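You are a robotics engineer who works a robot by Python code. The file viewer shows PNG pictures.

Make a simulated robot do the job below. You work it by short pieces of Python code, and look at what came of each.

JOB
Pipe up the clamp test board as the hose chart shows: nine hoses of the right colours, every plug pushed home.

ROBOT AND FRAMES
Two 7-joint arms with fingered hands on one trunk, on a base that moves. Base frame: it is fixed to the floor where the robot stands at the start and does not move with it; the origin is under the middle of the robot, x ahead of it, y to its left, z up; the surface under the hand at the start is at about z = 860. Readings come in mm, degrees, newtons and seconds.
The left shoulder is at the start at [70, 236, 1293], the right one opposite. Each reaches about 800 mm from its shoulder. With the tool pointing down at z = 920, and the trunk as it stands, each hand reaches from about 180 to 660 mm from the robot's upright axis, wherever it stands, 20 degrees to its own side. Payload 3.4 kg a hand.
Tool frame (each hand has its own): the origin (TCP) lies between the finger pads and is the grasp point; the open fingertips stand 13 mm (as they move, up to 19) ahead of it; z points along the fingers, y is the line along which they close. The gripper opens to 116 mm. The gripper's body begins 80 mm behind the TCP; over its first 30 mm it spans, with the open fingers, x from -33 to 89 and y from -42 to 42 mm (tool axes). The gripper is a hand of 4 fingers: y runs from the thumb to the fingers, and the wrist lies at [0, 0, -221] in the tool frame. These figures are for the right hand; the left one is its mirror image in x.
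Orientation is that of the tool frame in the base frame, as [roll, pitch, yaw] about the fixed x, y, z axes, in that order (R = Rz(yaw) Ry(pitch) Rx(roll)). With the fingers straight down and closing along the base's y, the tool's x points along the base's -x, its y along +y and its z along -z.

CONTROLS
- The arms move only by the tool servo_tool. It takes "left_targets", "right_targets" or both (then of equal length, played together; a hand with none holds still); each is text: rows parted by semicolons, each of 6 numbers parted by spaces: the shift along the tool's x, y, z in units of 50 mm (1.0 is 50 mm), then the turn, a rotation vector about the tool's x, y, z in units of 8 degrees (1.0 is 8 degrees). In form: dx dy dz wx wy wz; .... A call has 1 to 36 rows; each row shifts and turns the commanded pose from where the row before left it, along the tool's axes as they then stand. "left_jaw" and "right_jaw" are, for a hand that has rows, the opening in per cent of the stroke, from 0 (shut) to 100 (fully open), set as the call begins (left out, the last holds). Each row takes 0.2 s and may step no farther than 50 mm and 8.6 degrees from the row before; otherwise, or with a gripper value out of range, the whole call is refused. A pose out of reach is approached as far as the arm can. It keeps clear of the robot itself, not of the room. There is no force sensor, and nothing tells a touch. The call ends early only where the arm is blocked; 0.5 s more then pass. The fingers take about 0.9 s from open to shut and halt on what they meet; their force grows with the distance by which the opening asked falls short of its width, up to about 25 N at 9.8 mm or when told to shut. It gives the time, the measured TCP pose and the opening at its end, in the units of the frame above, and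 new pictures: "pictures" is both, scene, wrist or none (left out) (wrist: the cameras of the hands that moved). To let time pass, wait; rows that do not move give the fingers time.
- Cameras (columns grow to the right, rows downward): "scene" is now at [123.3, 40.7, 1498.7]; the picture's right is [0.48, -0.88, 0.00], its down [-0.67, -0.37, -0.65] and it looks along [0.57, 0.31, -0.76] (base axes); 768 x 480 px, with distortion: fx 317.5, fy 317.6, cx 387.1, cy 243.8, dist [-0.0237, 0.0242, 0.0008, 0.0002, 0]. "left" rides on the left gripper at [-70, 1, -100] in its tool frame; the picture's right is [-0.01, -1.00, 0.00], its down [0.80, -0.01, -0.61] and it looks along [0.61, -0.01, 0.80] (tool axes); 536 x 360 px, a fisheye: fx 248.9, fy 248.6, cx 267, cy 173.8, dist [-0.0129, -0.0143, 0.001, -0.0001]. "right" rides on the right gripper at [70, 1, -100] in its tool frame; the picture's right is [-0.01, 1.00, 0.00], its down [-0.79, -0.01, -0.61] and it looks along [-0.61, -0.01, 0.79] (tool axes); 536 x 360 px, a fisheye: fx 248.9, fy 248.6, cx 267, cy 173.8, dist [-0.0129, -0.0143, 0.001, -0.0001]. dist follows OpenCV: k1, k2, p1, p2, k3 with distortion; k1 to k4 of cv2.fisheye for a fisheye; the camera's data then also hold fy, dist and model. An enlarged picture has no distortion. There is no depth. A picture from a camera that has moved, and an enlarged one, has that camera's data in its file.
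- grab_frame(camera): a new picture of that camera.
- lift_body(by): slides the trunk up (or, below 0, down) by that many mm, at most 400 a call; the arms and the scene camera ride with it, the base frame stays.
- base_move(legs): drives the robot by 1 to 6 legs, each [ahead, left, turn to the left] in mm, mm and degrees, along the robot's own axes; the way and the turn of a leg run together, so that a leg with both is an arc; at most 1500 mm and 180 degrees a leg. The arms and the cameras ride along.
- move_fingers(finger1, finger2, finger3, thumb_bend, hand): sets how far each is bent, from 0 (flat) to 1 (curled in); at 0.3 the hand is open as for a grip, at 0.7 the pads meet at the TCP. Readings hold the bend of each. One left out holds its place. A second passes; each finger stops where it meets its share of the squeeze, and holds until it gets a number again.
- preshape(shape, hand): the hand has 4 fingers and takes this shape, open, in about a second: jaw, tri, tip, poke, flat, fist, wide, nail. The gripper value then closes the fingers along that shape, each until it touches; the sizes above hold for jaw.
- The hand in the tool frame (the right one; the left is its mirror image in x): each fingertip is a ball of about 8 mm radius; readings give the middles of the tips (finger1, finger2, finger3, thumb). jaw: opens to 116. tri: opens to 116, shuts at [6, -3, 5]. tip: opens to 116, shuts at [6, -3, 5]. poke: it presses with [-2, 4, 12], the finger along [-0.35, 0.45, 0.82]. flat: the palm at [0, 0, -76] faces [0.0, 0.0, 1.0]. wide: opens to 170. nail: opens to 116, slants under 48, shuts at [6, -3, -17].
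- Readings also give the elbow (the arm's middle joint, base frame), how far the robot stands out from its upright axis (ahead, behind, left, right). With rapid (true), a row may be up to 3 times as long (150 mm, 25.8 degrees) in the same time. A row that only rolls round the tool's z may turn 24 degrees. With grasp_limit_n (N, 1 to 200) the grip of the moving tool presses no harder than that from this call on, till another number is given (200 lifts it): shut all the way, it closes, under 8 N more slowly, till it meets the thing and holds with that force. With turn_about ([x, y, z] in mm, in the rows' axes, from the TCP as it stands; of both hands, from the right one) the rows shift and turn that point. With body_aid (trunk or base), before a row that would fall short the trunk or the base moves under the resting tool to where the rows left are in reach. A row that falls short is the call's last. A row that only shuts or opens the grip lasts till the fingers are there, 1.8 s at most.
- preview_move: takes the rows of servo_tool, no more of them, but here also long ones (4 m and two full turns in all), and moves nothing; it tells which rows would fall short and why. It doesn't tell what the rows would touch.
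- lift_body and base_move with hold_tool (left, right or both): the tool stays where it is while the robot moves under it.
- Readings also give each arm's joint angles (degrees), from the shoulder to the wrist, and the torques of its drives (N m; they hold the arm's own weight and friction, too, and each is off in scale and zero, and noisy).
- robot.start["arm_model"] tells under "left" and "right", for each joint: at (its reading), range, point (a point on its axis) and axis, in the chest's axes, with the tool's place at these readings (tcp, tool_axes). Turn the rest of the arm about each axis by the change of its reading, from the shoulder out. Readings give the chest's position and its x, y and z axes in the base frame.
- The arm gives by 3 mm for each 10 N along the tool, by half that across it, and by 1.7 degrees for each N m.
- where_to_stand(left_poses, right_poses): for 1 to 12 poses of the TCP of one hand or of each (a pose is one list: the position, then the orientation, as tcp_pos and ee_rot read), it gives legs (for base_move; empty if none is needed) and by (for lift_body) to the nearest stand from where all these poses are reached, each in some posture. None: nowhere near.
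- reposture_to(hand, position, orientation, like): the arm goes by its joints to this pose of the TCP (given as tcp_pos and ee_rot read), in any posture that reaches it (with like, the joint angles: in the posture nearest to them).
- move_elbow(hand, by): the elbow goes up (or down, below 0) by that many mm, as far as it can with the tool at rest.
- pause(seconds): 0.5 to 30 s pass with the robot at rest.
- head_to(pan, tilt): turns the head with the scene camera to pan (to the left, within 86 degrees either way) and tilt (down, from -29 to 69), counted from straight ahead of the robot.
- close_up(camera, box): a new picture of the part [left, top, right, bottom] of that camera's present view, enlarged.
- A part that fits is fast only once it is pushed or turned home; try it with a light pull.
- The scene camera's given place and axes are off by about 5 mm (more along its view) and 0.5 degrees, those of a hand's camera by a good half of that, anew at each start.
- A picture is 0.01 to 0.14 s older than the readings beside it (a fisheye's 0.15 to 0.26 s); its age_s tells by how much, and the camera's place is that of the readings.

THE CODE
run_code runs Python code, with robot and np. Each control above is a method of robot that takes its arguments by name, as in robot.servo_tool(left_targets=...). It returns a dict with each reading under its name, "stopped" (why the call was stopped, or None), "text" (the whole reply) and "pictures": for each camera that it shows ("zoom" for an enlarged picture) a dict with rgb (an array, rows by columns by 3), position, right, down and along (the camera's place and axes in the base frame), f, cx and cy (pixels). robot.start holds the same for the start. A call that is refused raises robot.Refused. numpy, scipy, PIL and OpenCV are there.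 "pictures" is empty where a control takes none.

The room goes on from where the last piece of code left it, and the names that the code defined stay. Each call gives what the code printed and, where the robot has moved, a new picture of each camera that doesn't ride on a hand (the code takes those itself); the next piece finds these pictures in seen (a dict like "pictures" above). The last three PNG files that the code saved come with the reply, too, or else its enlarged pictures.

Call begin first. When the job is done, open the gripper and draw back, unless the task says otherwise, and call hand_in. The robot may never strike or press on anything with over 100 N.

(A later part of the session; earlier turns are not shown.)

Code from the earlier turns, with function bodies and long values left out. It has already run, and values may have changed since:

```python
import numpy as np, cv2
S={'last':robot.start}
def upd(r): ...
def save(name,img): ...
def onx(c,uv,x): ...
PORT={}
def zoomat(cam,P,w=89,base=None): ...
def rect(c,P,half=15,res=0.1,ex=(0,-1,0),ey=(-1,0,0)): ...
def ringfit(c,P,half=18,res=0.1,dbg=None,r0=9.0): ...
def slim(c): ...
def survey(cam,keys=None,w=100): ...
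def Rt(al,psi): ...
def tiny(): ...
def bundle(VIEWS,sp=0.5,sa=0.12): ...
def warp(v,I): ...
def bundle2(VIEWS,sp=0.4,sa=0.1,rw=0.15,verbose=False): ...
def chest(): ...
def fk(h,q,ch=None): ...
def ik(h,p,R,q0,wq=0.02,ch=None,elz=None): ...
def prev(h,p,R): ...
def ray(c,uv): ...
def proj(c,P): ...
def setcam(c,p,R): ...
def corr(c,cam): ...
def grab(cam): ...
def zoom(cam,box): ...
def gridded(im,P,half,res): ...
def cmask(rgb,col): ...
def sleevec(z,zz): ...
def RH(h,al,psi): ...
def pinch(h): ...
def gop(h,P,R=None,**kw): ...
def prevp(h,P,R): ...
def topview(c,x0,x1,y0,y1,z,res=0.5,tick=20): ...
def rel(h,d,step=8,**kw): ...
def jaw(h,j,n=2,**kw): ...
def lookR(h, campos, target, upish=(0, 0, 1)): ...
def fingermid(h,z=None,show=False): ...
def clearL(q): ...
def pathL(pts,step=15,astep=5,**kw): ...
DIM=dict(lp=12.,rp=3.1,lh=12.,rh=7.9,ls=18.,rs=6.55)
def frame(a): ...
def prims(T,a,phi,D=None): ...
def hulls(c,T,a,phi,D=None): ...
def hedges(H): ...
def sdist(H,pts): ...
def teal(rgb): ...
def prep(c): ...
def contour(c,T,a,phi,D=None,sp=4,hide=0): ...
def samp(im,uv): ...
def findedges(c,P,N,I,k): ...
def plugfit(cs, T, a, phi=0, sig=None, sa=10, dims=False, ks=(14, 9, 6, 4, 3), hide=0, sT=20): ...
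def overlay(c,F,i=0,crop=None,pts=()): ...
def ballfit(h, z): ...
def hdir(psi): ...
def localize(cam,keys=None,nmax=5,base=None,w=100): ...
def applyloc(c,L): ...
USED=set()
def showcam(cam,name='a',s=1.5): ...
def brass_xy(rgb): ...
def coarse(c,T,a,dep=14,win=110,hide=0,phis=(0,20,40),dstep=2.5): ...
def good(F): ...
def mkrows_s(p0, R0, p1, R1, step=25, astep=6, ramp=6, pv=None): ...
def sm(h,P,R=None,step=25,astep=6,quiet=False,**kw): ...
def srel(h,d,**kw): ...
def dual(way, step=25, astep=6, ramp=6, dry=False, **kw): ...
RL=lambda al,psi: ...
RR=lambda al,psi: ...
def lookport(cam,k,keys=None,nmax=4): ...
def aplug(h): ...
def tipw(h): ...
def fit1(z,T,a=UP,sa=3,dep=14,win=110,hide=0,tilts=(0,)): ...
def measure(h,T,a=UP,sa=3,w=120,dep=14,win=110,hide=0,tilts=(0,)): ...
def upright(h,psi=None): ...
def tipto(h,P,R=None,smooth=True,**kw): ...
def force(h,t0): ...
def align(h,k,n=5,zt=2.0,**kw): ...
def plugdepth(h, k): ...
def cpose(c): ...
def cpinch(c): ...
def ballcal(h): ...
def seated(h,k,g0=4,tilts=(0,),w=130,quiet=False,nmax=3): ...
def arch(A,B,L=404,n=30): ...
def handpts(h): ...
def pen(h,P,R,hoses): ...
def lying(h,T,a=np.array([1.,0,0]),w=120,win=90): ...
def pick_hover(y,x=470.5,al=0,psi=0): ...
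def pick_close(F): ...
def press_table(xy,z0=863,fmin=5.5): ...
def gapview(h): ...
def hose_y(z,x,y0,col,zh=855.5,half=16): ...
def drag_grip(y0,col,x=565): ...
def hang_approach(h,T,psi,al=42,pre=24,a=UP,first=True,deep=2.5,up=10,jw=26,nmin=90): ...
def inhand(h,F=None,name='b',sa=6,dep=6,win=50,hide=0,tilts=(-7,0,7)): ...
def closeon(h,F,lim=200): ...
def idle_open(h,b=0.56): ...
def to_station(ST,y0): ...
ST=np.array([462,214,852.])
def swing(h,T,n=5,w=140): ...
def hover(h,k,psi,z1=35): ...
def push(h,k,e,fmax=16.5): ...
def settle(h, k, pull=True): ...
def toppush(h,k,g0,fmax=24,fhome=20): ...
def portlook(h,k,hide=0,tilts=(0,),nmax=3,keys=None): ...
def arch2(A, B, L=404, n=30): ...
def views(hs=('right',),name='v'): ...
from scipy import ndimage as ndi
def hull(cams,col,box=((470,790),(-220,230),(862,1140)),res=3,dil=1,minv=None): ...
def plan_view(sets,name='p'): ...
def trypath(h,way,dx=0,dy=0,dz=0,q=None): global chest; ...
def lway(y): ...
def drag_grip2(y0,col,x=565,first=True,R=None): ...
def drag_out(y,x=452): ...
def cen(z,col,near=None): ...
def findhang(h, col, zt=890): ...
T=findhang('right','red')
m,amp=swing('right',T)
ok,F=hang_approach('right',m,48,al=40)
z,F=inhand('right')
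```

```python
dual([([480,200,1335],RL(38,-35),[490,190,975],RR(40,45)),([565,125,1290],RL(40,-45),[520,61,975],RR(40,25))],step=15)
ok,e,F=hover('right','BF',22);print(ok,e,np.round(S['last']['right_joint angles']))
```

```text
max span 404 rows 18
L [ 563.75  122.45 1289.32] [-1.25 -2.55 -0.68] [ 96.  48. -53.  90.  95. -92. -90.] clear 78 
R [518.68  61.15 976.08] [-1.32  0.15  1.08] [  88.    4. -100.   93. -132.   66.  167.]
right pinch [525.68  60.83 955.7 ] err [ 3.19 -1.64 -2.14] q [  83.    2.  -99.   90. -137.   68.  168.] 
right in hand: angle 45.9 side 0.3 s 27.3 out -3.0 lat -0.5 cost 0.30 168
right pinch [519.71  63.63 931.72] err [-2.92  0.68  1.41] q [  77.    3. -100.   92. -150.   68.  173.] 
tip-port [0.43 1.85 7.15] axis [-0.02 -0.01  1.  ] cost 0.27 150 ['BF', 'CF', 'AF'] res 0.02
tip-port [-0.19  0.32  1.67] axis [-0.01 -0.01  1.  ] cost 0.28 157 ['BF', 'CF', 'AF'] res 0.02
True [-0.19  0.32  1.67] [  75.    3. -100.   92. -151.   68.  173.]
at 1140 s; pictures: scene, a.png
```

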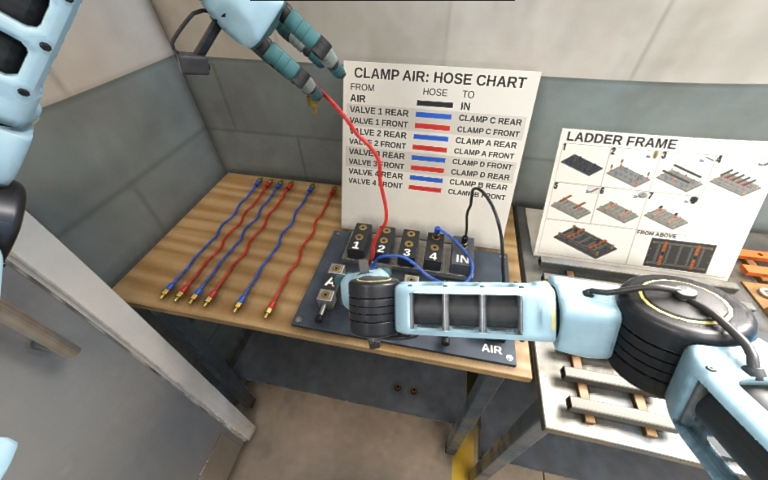

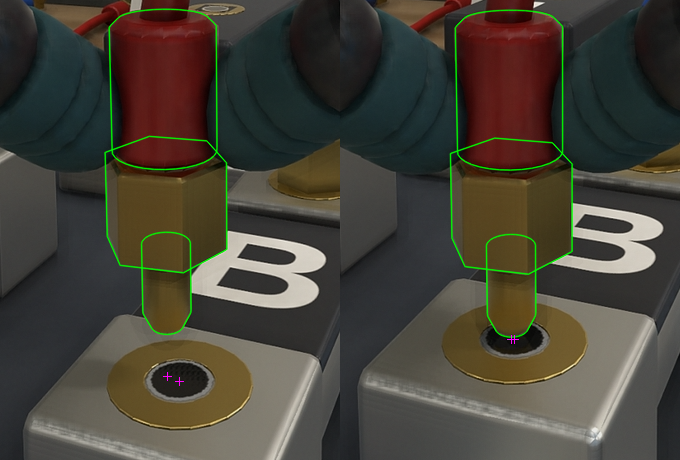

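```python
home,f,g=push('right','BF',e);print(home,f,g,np.round(S['last']['right_joint angles']))
```

```text
down 6.7 gap 8.1 s 27.5 foot [-1.82 -0.61] axis [-0.02  0.01] pinch [0.34 1.04] force [-0.11 -0.31  3.91] cost 0.27 120
down 4.5 gap 5.7 s 27.0 foot [-1.51 -0.45] axis [-0.06 -0.01] pinch [0.18 1.34] force [0.55 0.74 6.92] cost 0.34 120
down 3.0 gap 4.7 s 26.5 foot [-1.32 -0.3 ] axis [-0.07 -0.01] pinch [0.66 1.75] force [-0.17 -0.1  10.69] cost 0.30 117
down 2.5 gap 0.0 s 27.2 foot [0.18 0.14] axis [0.05 0.04] pinch [1.22 1.88] force [-0.2  -0.38  8.65] cost 0.38 118
True [-0.2  -0.38  8.65] 0.042501117926804 [  74.    3. -101.   90. -153.   66.  173.]
at 1146 s; pictures: scene, a.png
```

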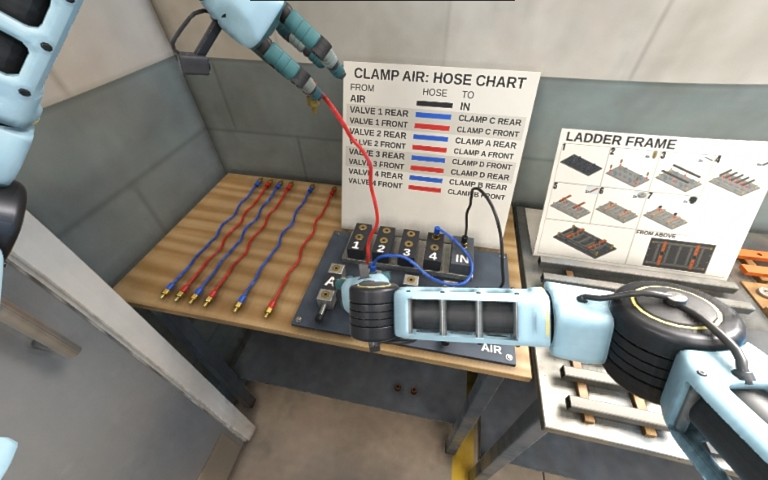

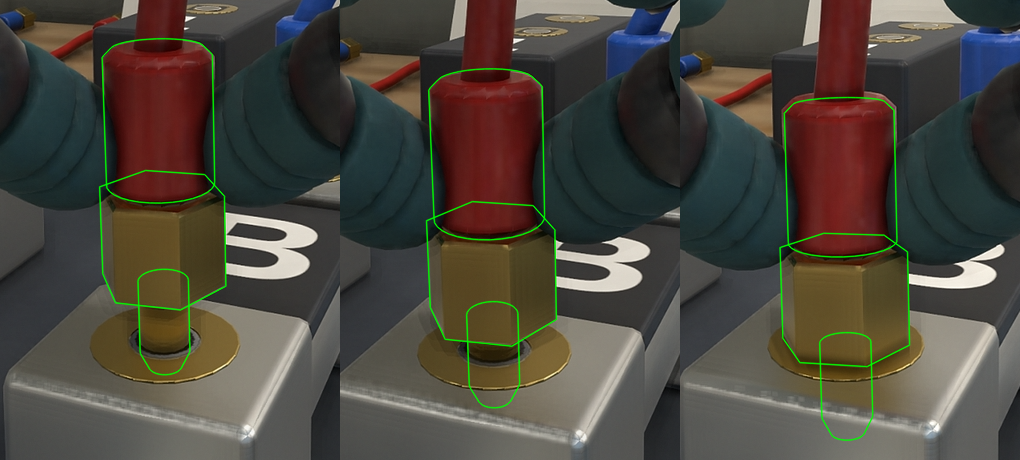

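```python
def finish(h,k,psi,back=75,up=35):
    rel(h,[0,0,-1.5],step=2);upd(robot.pause(seconds=0.5))
    ok=settle(h,k);print('held',ok)
    if not ok: return False
    jaw(h,24,5);USED.add(k);upd(robot.pause(seconds=0.5));z,F=seated(h,k,0,nmax=2);save('b',overlay(z,F)[20:480,100:440])
    srel(h,-back*hdir(psi)+[0,0,up],step=12);return True
if finish('right','BF',22):
    sm('right',[445,-60,1010],RR(38,45),step=20)
    sm('right',[450,-200,1050],RR(36,65),step=25)
    sm('right',[440,-328,1119],RR(35,80),step=25,right_jaw=100)
    showcam('right','r')
```

```text
pressed 11.8
BF gap 0.4 foot [-1.21 -0.71  1.06] axis [0.06 0.01 1.  ] cost 0.37 128 ['CF', 'AF'] pinch [ 2.09  1.38 17.12]
pull -2.9
held True
BF gap 0.7 foot [-1.   -0.62  1.31] axis [-0.04 -0.03  1.  ] cost 0.36 155 ['CF', 'AF'] pinch [ 2.67  1.42 18.62]
right pinch [453.14  34.32 950.21] err [1.84 0.   0.3 ] q [  69.   10.  -94.  111. -157.   82.  173.] 
right pinch [ 443.61  -59.22 1010.  ] err [-1.39  0.78  0.  ] q [  78.   38.  -85.  128. -127.   67.  139.] 
right pinch [ 451.11 -198.96 1050.11] err [1.11 1.04 0.11] q [ 80.  69. -77. 128. -86.  59.  82.] 
right pinch [ 438.66 -329.35 1117.73] err [-1.34 -1.35 -1.27] q [ 83.  83. -67. 115. -59.  80.  43.]
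at 1163 s; pictures: scene, b.png, r.png
```

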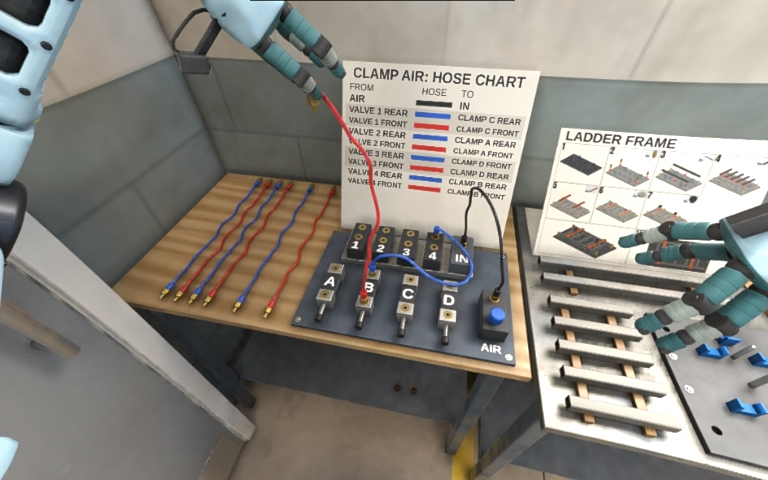

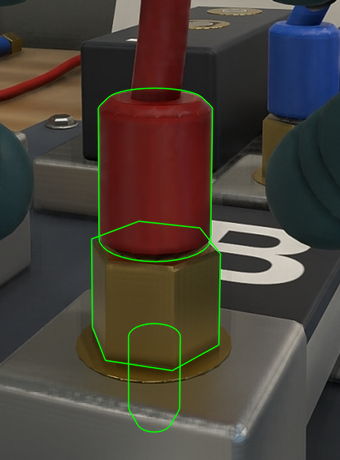

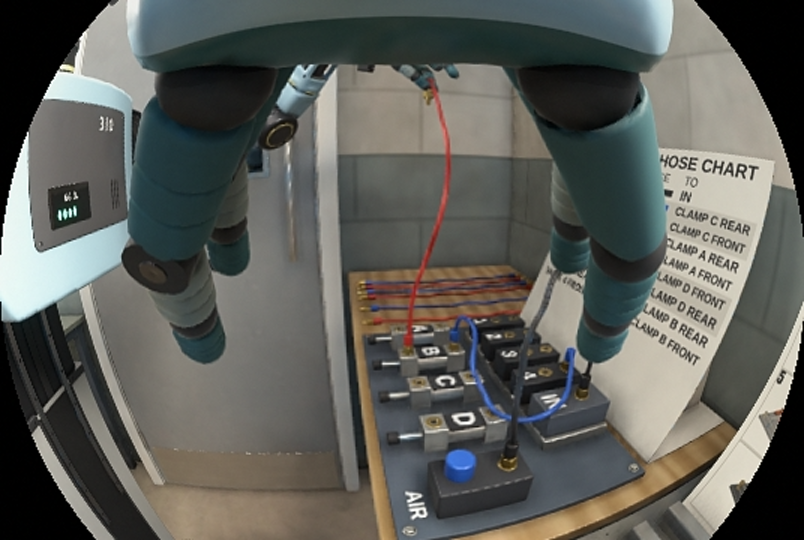

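```python
sm('left',[570,150,1235],RL(40,-55),step=15)
r=upd(robot.base_move(legs=[[90,0,0]]));print(r['chest position'],pinch('left'),pinch('right'))
c1=grab('right')
sm('left',[700,200,1130],RL(41,-72),step=15);upd(robot.pause(seconds=0.5))
views(('right','left'));save('a',cv2.resize(c1['rgb'][::-1,::-1],None,fx=1.4,fy=1.4))
```

```text
left pinch [ 567.37  152.35 1235.33] err [-2.63  2.35  0.33] q [  87.   54.  -50.   90.  100.  -89. -106.] clear 64
[114.4, -69.5, 1231.1] [ 659.7   150.64 1234.61] [ 529.23 -329.09 1117.87]
left pinch [ 699.11  201.25 1129.59] err [-0.89  1.25 -0.41] q [  76.   51.  -50.   71.  104.  -90. -142.] clear 78
at 1172 s; pictures: scene, v.png, a.png
```

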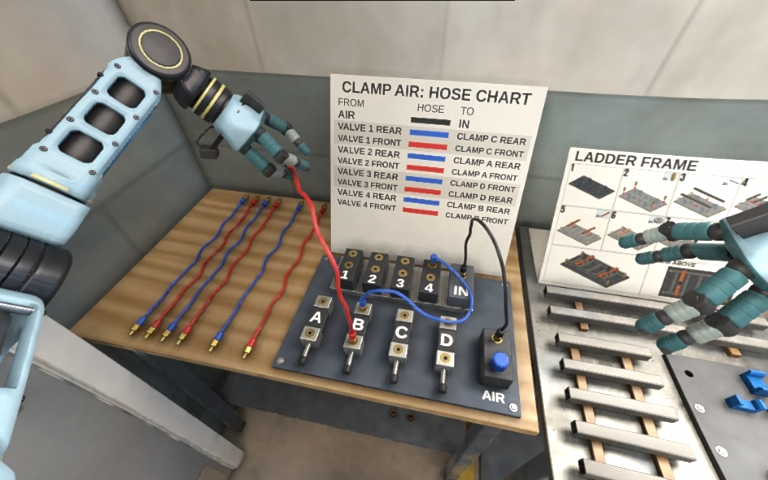

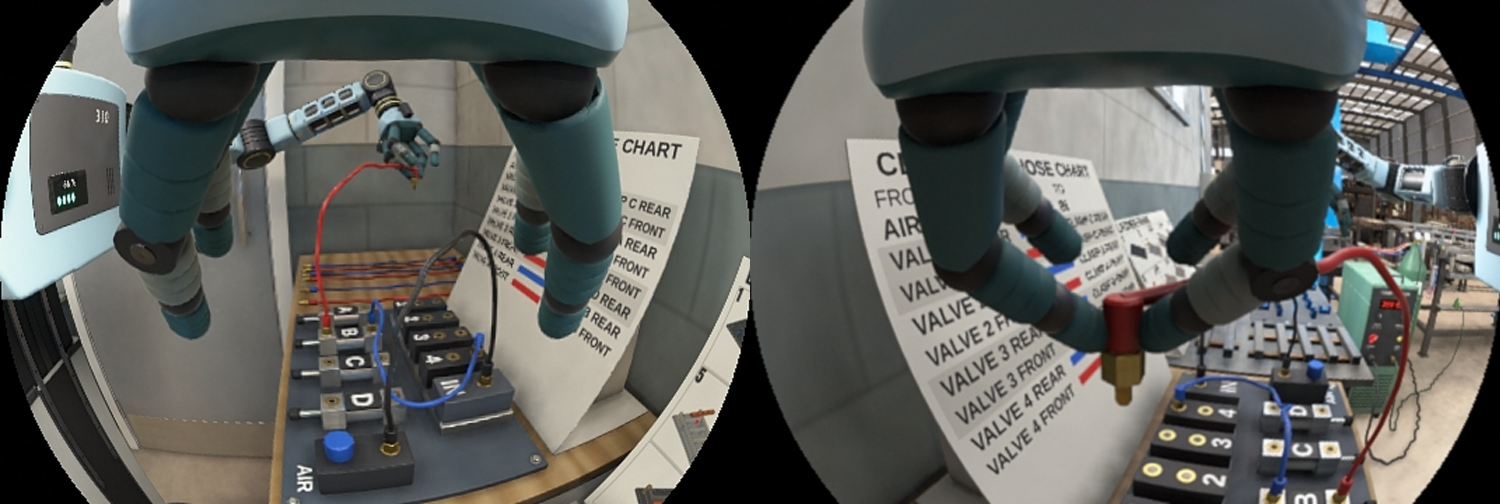

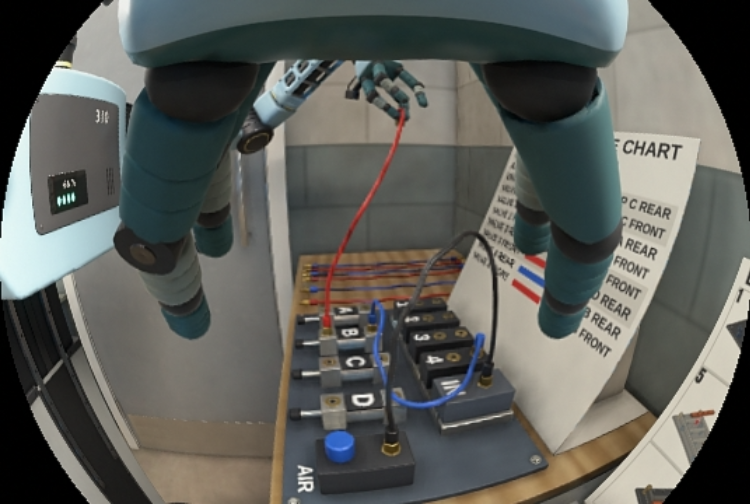

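```python
sm('left',[715,80,1030],RL(41,-82),step=15)
sm('left',[690,-20,995],RL(41,-85),step=15)
ok,e,F=hover('left','V4F',-85);print(ok,e,np.round(S['last']['left_joint angles']))
views(('right','left'))
```

```text
left pinch [ 715.     79.13 1031.1 ] err [-0.   -0.87  1.1 ] q [  68.   36.  -55.   68.  100.  -80. -148.] clear 143
left pinch [690.04 -19.69 996.19] err [0.04 0.31 1.19] q [  66.   29.  -60.   74.   95.  -72. -140.] clear 177
left pinch [684.47 -71.   975.12] err [ 1.71 -2.31  0.61] q [  65.   23.  -64.   72.   92.  -67. -137.] clear 205
left in hand: angle 42.6 side -0.8 s 27.7 out -1.0 lat 1.0 cost 0.36 167
left pinch [681.21 -64.27 946.28] err [-1.76  3.54 -0.53] q [  61.   24.  -63.   72.   92.  -64. -141.] clear 198
tip-port [-2.41  1.79  7.15] axis [0. 0. 1.] cost 0.28 154 ['V4F', 'DR'] res 0.01
tip-port [-0.21 -1.32  1.31] axis [ 0.01 -0.01  1.  ] cost 0.30 155 ['DR', 'DF'] res 0.00
tip-port [ 0.86 -0.95  2.62] axis [0.   0.01 1.  ] cost 0.34 153 ['DR', 'DF'] res 0.00
tip-port [-0.05  1.07  1.39] axis [ 0.   -0.01  1.  ] cost 0.30 155 ['DR', 'DF'] res 0.00
tip-port [-0.32 -0.31  1.87] axis [ 0.   -0.01  1.  ] cost 0.28 153 ['DR', 'DF'] res 0.01
True [-0.32 -0.31  1.87] [  61.   23.  -63.   71.   92.  -64. -142.]
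at 1190 s; pictures: scene, a.png, v.png
```

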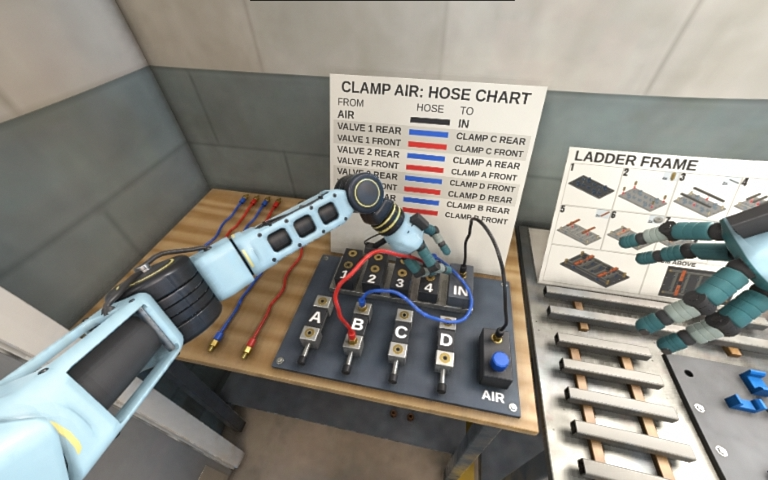

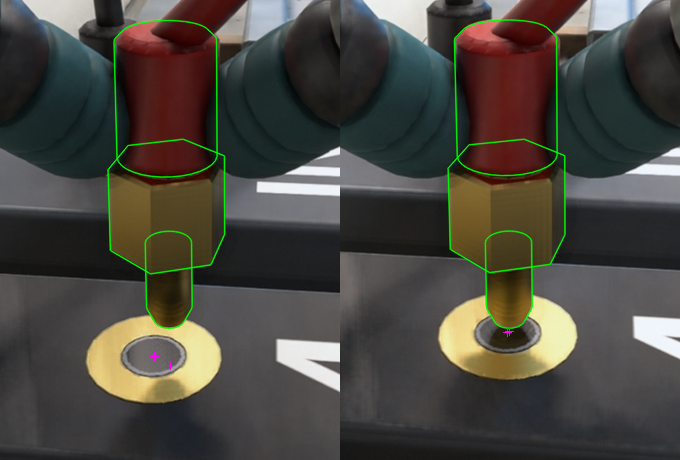

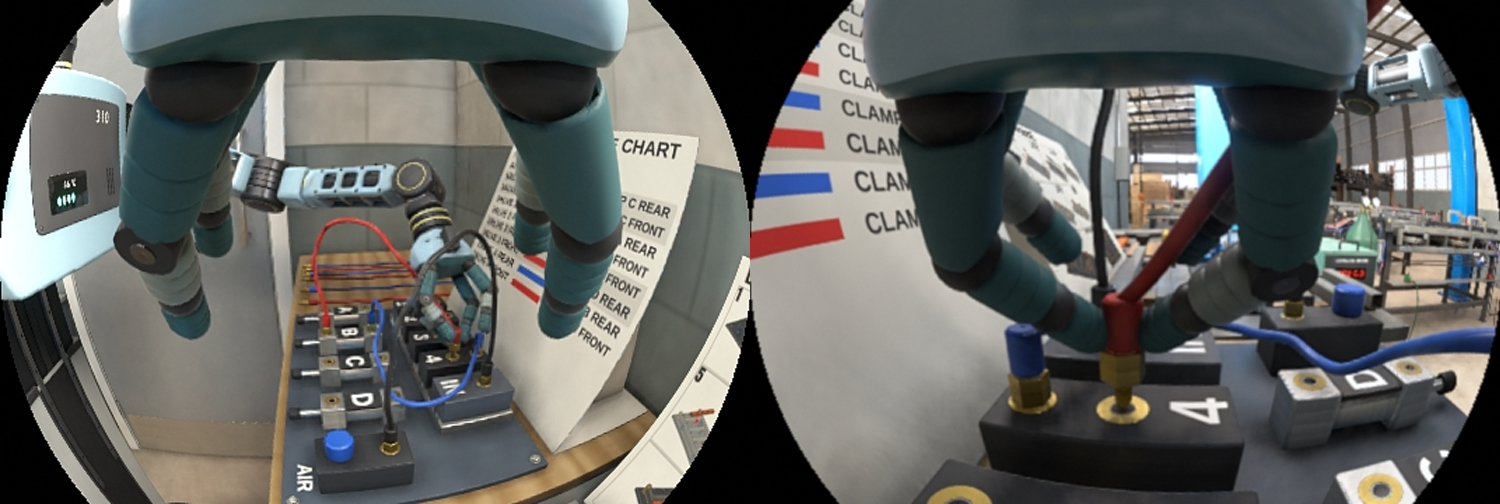

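```python
home,f,g=push('left','V4F',e);print(home,f,g,np.round(S['last']['left_joint angles']));showcam('left','l')
```

```text
down 6.9 gap 7.8 s 28.3 foot [ 0.35 -2.91] axis [ 0.   -0.07] pinch [ 1.3  -0.94] force [0.38 0.77 4.09] cost 0.64 125
BAD FIT
False [0.38 0.77 4.09] 7.789993314648541 [  61.   23.  -63.   70.   92.  -64. -142.]
at 1192 s; pictures: scene, a.png, l.png
```

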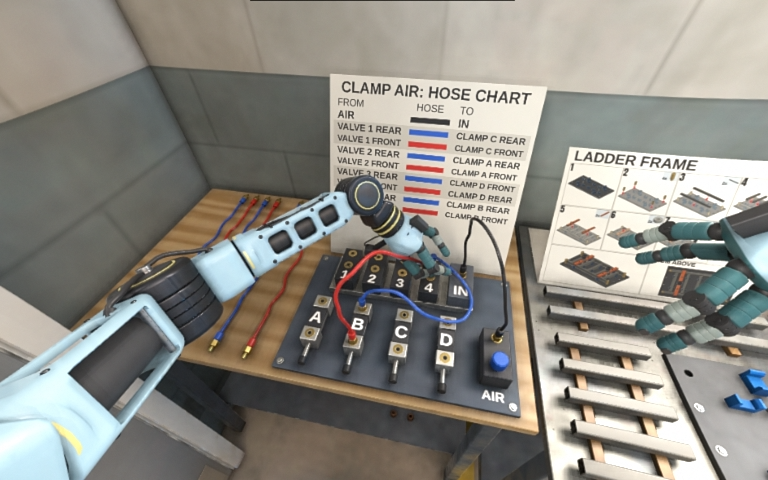

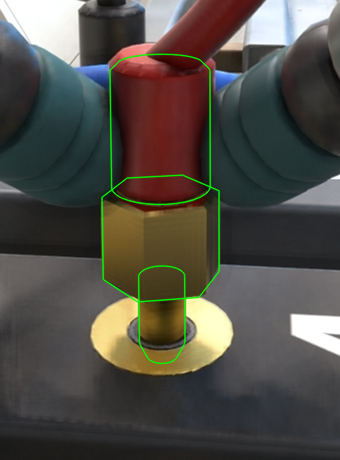

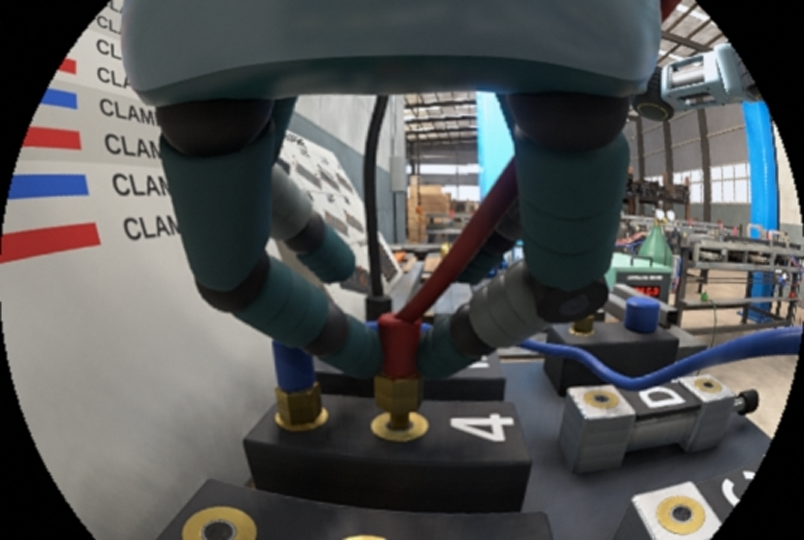

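```python
def seated2(h,k,g0,nmax=2):
    z,F=seated(h,k,g0,quiet=True,nmax=nmax)
    if F['cost']>0.45:
        z2,F2=seated(h,k,g0,tilts=(-4,0,4),quiet=True,nmax=nmax)
        if F2['cost']<F['cost']: z,F=z2,F2
    return z,F
def push(h,k,e=None,fmax=16.5,g=None,steps=(4.5,3,2.5,2,2,2,2)):
    if e is not None: S['t0']=np.array(S['last'][h+'_joint torques']);g=e[2]+DIM['lp'];steps=[e[2]+5.0]+list(steps)
    t0=S['t0'];ims=[];home=False;lat=np.zeros(2);s0=None
    for i,dz in enumerate(steps):
        rel(h,np.r_[lat,-dz],step=2);upd(robot.pause(seconds=0.5))
        z,F=seated2(h,k,max(g-dz*(0.8 if (i<1 and e is not None) else 0.5),0));g=F['gap'];f=force(h,t0);ims.append(overlay(z,F)[20:480,100:440])
        s=F['pin'][2]-g+DIM['lp'];s0=s0 or s
        print('down %.1f gap %.1f s %.1f'%(dz,g,s),'foot',F['foot'][:2],'axis',F['a'][:2],'pinch',F['pin'][:2],'force',f,'cost %.2f'%F['cost'],F['ne'])
        if F['cost']>0.75: print('BAD FIT');break
        if g>9.8: print('NOT IN');break
        if g<0.9: home=True;break
        if f[2]>fmax or s<s0-4: break
        lat=np.clip(-F['a'][:2]*15,-1.2,1.2)*(np.hypot(*F['a'][:2])>0.04)*(F['cost']<0.4)
    save('a',np.hstack([ims[0]]+ims[-2:] if len(ims)>2 else ims));return home,f,g
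home,f,g=push('left','V4F',g=7.8);print(home,f,g)
```

```text
down 4.5 gap 5.7 s 27.4 foot [-0.18 -0.1 ] axis [-0.01 -0.03] pinch [ 0.51 -1.3 ] force [0.97 0.34 6.85] cost 0.41 121
down 3.0 gap 5.0 s 27.2 foot [-0.17 -0.17] axis [-0.01 -0.05] pinch [ 0.69 -1.51] force [0.63 0.77 9.81] cost 0.36 123
down 2.5 gap -0.6 s 29.5 foot [-0.31  1.59] axis [-0.   -0.11] pinch [ 0.42 -0.9 ] force [0.55 1.29 9.79] cost 0.51 135
True [0.55 1.29 9.79] -0.5808472364078625
at 1196 s; pictures: scene, a.png
```

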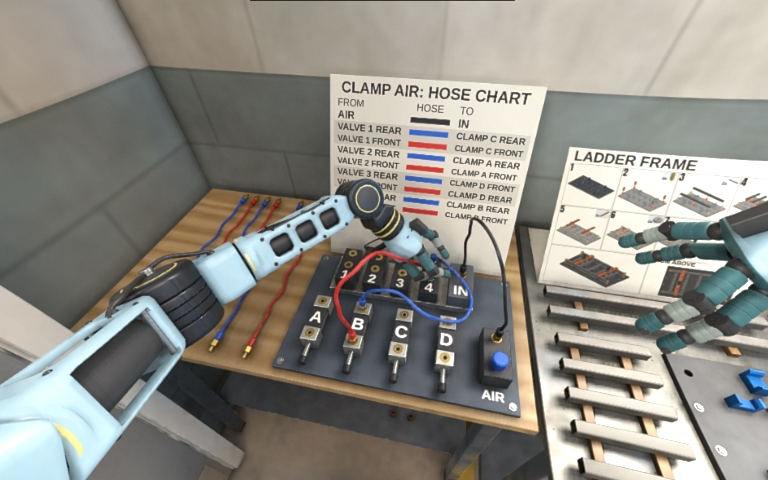

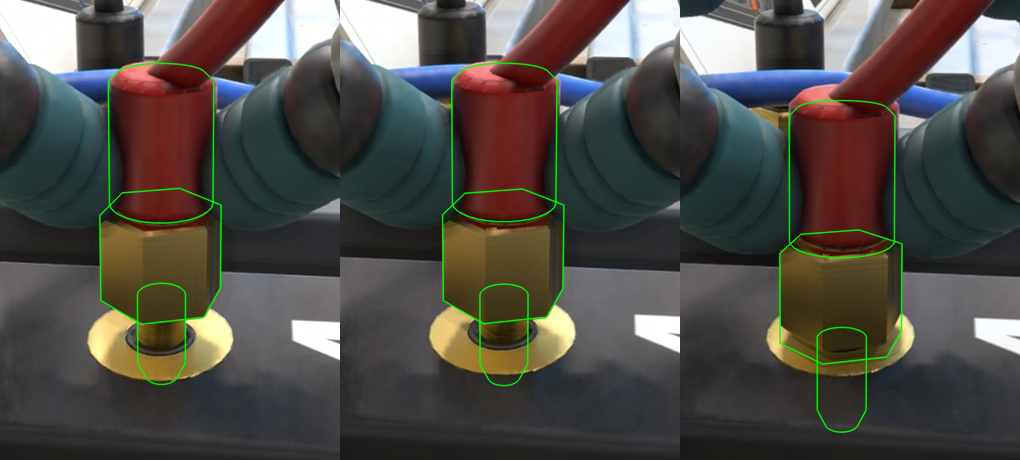

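```python
ims=[]
for dz in (2,1.5,1.5):
    rel('left',[0,0,-dz],step=2);upd(robot.pause(seconds=0.5));z,F=seated2('left','V4F',0.8);f=force('left',S['t0']);ims.append(z['rgb'][::-1,::-1][60:480,120:420])
    print('gap %.1f'%F['gap'],F['pin'],f,'cost %.2f'%F['cost'])
    if f[2]>14.5: break
save('a',np.hstack(ims))
```

```text
gap -2.2 [ 0.84 -0.59 15.87] [-0.5   0.46 10.28] cost 0.47
gap -1.5 [ 1.03 -0.39 15.56] [ 0.19  0.75 12.93] cost 0.48
gap -2.8 [ 1.16 -0.27 15.31] [ 0.21  0.63 15.31] cost 0.49
at 1198 s; pictures: scene, a.png
```

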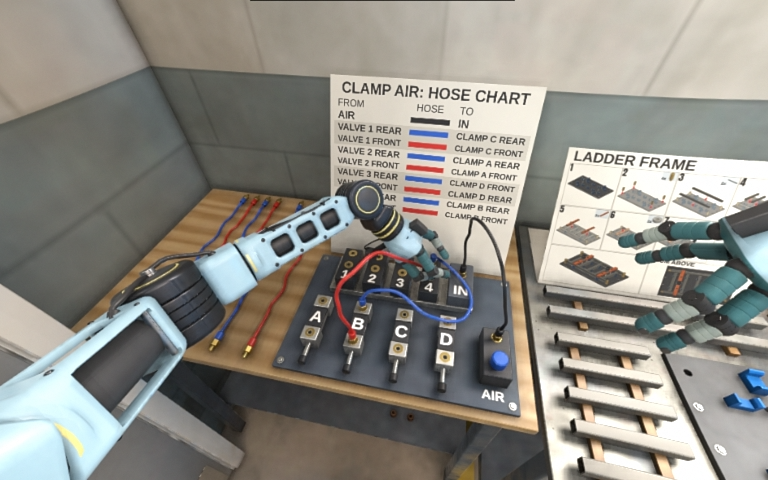

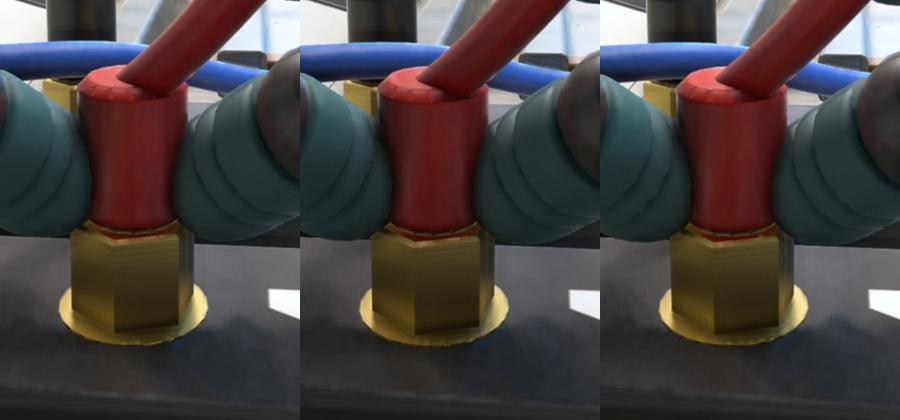

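```python
def finish(h,k,psi,back=75,up=35,jw=20,fh=13.5):
    f=force(h,S['t0']);zp=None
    for i in range(6):
        if f[2]>fh: break
        rel(h,[0,0,-1.5],step=2);upd(robot.pause(seconds=0.5));f=force(h,S['t0']);z,F=seated(h,k,0.5,quiet=True,nmax=2);print('  press %.1f pinch z %.1f gap %.1f'%(f[2],F['pin'][2],F['gap']))
    z0=zoomat(h,PORT[k]+[0,0,15],w=130)
    ok=settle(h,k);print('held',ok)
    if not ok: return False
    jaw(h,jw,5);USED.add(k);upd(robot.pause(seconds=0.5));z,F=seated(h,k,0,nmax=2);save('b',np.hstack([z0['rgb'][::-1,::-1][20:480,100:440],z['rgb'][::-1,::-1][20:480,100:440]]))
    if back: srel(h,-back*hdir(psi)+[0,0,up],step=10)
    return True
if finish('left','V4F',-85,back=0,jw=16):
    srel('left',-35*hdir(-85)+[-3,0,30],step=8);upd(robot.pause(seconds=0.5));views(('right','left'))
```

```text
pressed 15.3
V4F gap -0.9 foot [ 0.47 -2.18 -2.17] axis [ 0.01 -0.    1.  ] cost 0.54 137 ['V3R', 'CR'] pinch [ 1.8 -0.6 17.3]
pull -5.5
held True
V4F gap 0.3 foot [-0.02  0.83  0.77] axis [ 0.02 -0.02  1.  ] cost 0.42 143 ['V3R', 'CR'] pinch [ 1.78 -1.31 17.66]
left pinch [676.86 -31.   958.45] err [-0.35 -0.07 -1.6 ] q [  61.   30.  -62.   76.   95.  -66. -142.] clear 170
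at 1207 s; pictures: scene, b.png, v.png
```

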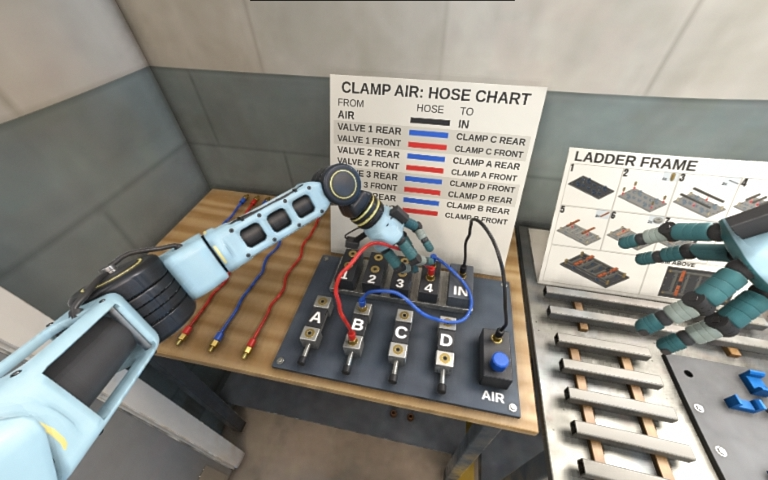

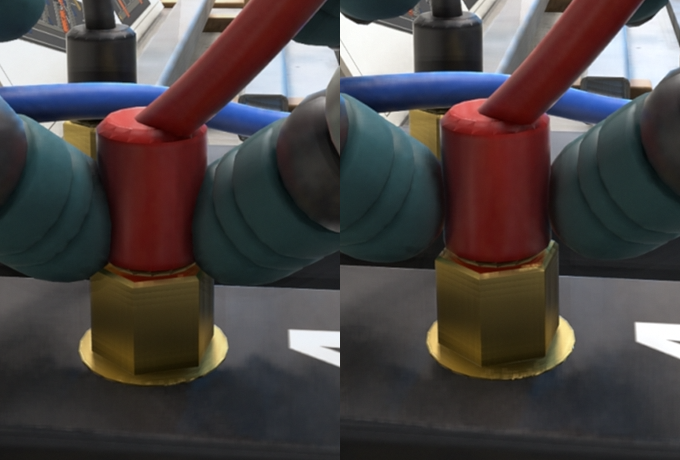

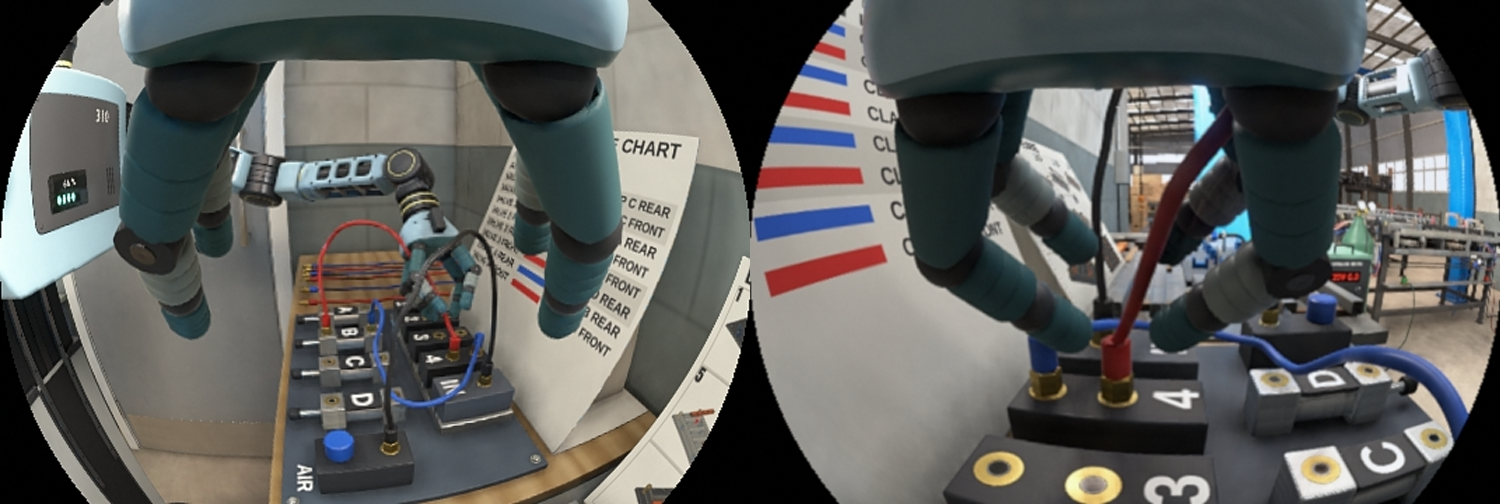

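```python
cs=zoom('scene',[290,200,530,350]);cr=zoomat('right',[600,0,1000],w=200)
g=hull([cs,cr],'red',box=((470,790),(-220,200),(900,1160)),res=2.5,dil=0);print(len(g))
A,B=PORT['BF'],PORT['V4F'];u=(B-A)*[1,1,0];u/=np.linalg.norm(u);n=np.array([-u[1],u[0],0])
for s in range(-20,220,15):
    k=g[abs((g-A)@u-s)<3]
    if len(k): print(s,'side %.0f z %.0f'%(((k-A)@n).mean(),k[:,2].mean()),np.ptp(k,axis=0))
plan_view([g]);save('s',cs['rgb'])
```

```text
1656873
-20 side 43 z 1022 [135.  170.  257.5]
-5 side 44 z 1026 [155.  195.  257.5]
10 side 43 z 1028 [172.5 220.  257.5]
25 side 41 z 1028 [192.5 242.5 257.5]
40 side 36 z 1027 [212.5 267.5 257.5]
55 side 31 z 1025 [230.  292.5 257.5]
70 side 25 z 1024 [250.  315.  257.5]
85 side 18 z 1023 [270.  340.  257.5]
100 side 12 z 1021 [287.5 365.  257.5]
115 side 7 z 1019 [307.5 387.5 257.5]
130 side 3 z 1016 [312.5 397.5 257.5]
145 side -6 z 1014 [300.  382.5 257.5]
160 side -14 z 1012 [287.5 365.  257.5]
175 side -20 z 1010 [270.  340.  257.5]
190 side -23 z 1009 [250.  317.5 257.5]
205 side -26 z 1008 [232.5 292.5 257.5]
at 1207 s; pictures: p.png, s.png
```

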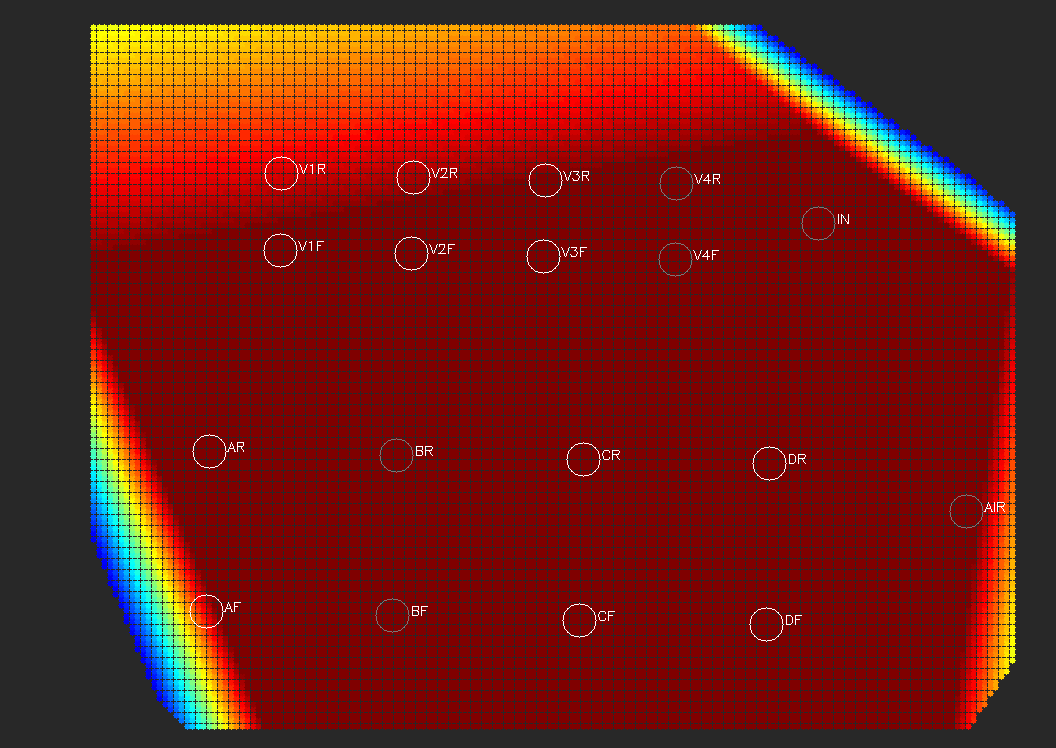

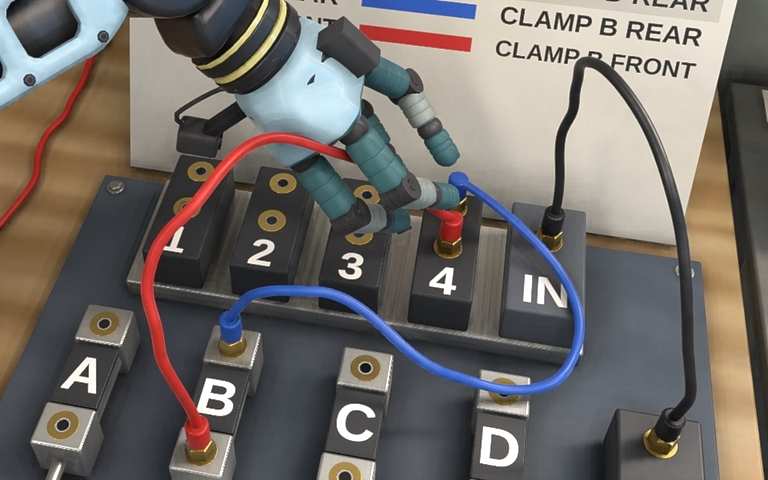

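```python
def hull(cams,col,box=((470,790),(-220,230),(862,1140)),res=3,dil=0):
    g=np.stack(np.meshgrid(*[np.arange(a,b,res) for a,b in box],indexing='ij'),-1).reshape(-1,3).astype(float)
    for c in cams:
        m=cmask(c['rgb'],col)
        if dil: m=ndi.binary_dilation(m,iterations=dil)
        uv=np.round(proj(c,g)).astype(int);H,W=m.shape
        ok=(uv[:,0]>=0)&(uv[:,0]<W)&(uv[:,1]>=0)&(uv[:,1]<H)&((g-c['position'])@np.array(c['along'])>0)
        k=np.zeros(len(g),bool);k[ok]=m[uv[ok,1],uv[ok,0]];g=g[k]
    return g
def archinfo(g,ka,kb,st=15):
    A,B=PORT[ka],PORT[kb];u=(B-A)*[1,1,0];L=np.linalg.norm(u);u/=L;n=np.array([-u[1],u[0],0])
    for s in range(-30,int(L)+30,st):
        k=g[abs((g-A)@u-s)<3]
        if len(k): print(s,'left %.0f'%((k-A)@n).mean(),k.mean(0).round(),np.ptp(k,axis=0))
g=hull([cs,cr],'red',box=((470,790),(-220,200),(900,1160)),res=2.5);print(len(g));archinfo(g,'BF','V4F');plan_view([g])
```

```text
3069
-30 left 102 [ 560.  160. 1044.] [5. 5. 5.]
-15 left 14 [518.  81. 992.] [ 77.5 102.5 105. ]
0 left 11 [527.  70. 946.] [ 92.5 110.  150. ]
15 left 69 [575. 106. 996.] [ 77.5  97.5 135. ]
30 left 93 [ 601.  116. 1001.] [ 90.  110.  152.5]
45 left 137 [640. 141. 988.] [120.  145.  157.5]
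60 left 88 [622.  93. 978.] [ 67.5  80.  157.5]
75 left 79 [ 628.   77. 1000.] [ 62.5  82.5 152.5]
90 left 35 [ 613.   33. 1058.] [105. 140. 100.]
105 left 34 [ 623.   23. 1053.] [102.5 127.5  80. ]
120 left 39 [ 638.   17. 1034.] [70.  82.5 87.5]
135 left 80 [676.  40. 974.] [132.5 162.5 115. ]
150 left 72 [682.  25. 988.] [125.  152.5  97.5]
195 left -3 [672. -62. 957.] [15.  17.5 20. ]
210 left 2 [686. -67. 932.] [15.  17.5 27.5]
at 1207 s; pictures: p.png
```

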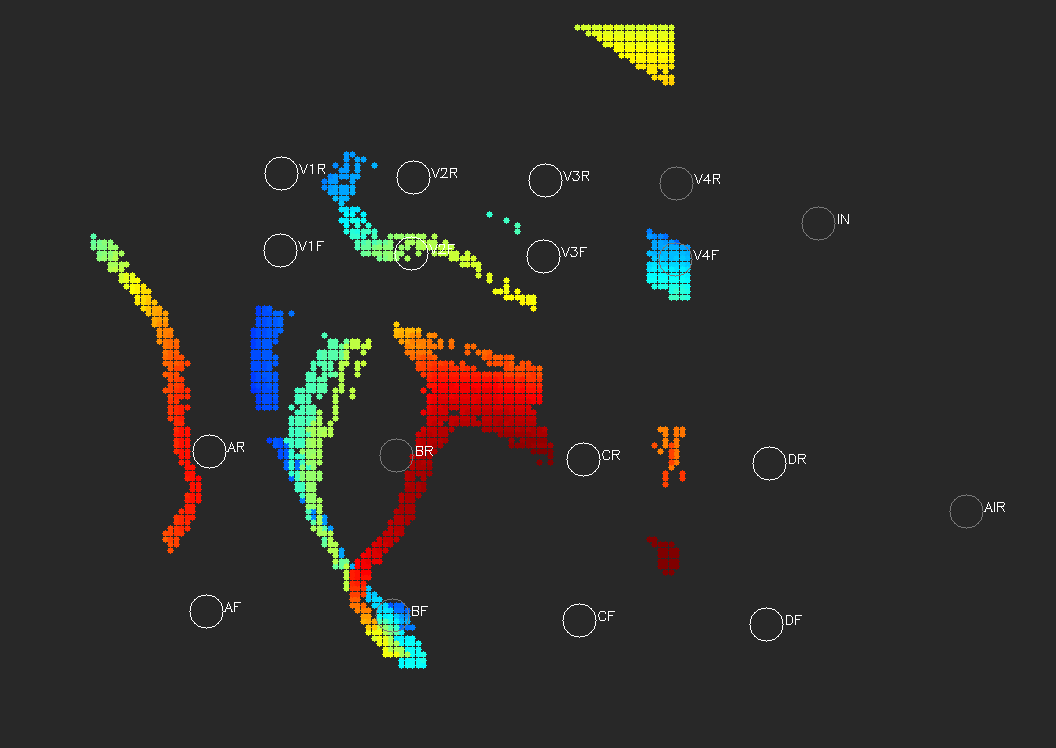

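```python
sm('left',[650,-55,1000],step=8);upd(robot.pause(seconds=0.5));c1=zoom('scene',[290,200,530,350])
sm('left',[615,-85,1015],step=8);upd(robot.pause(seconds=1.0));c2=zoom('scene',[290,200,530,350])
save('a',np.hstack([c1['rgb'],c2['rgb']]));views(('right','left'))
```

```text
left pinch [ 650.56  -55.2  1000.85] err [ 0.56 -0.2   0.85] q [  63.   31.  -62.   86.   92.  -67. -131.] clear 165
left pinch [ 614.86  -86.   1013.55] err [-0.14 -1.   -1.45] q [  64.   32.  -64.   95.   89.  -65. -121.] clear 165
at 1214 s; pictures: scene, a.png, v.png
```

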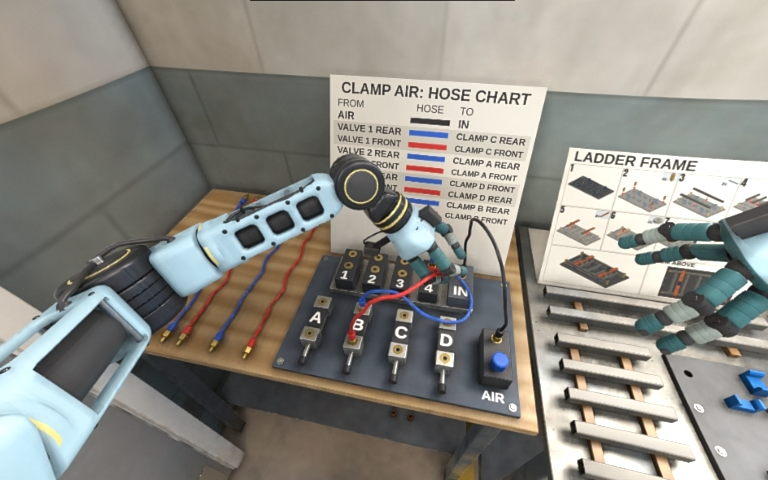

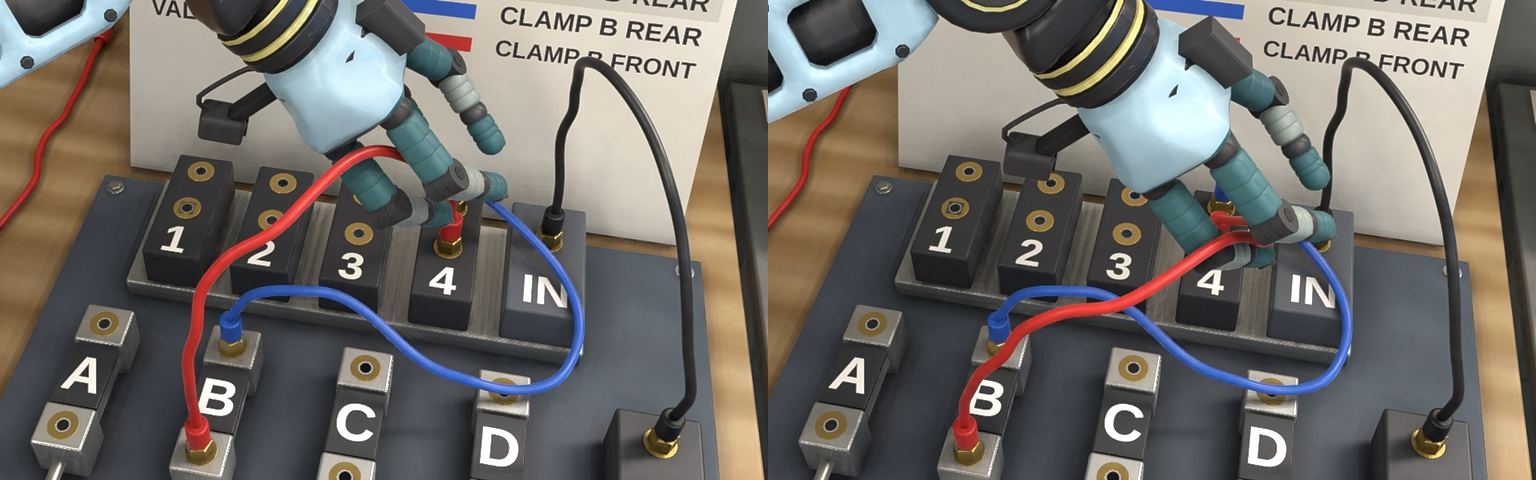

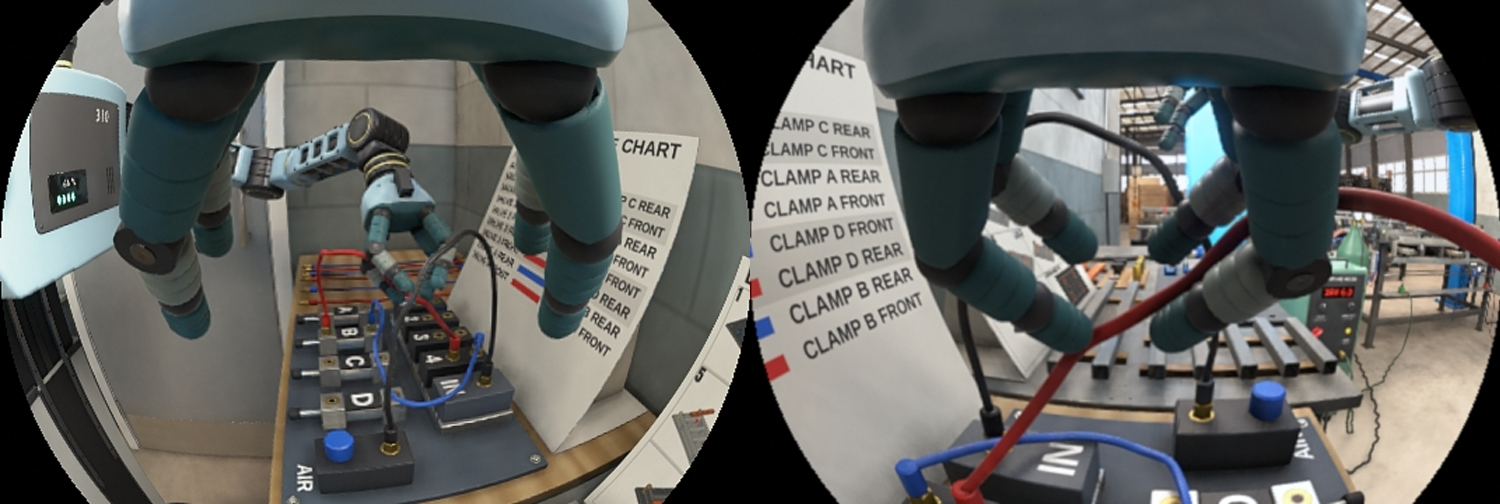

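```python
jaw('left',35,4)
sm('left',[618,-45,1050],step=6);upd(robot.pause(seconds=1.0));c1=zoom('scene',[290,200,530,350]);views(('right','left'))
save('a',c1['rgb'])
```

```text
left pinch [ 618.41  -44.13 1050.14] err [0.41 0.87 0.14] q [  66.   37.  -59.   98.   95.  -70. -123.] clear 139
at 1220 s; pictures: scene, v.png, a.png
```

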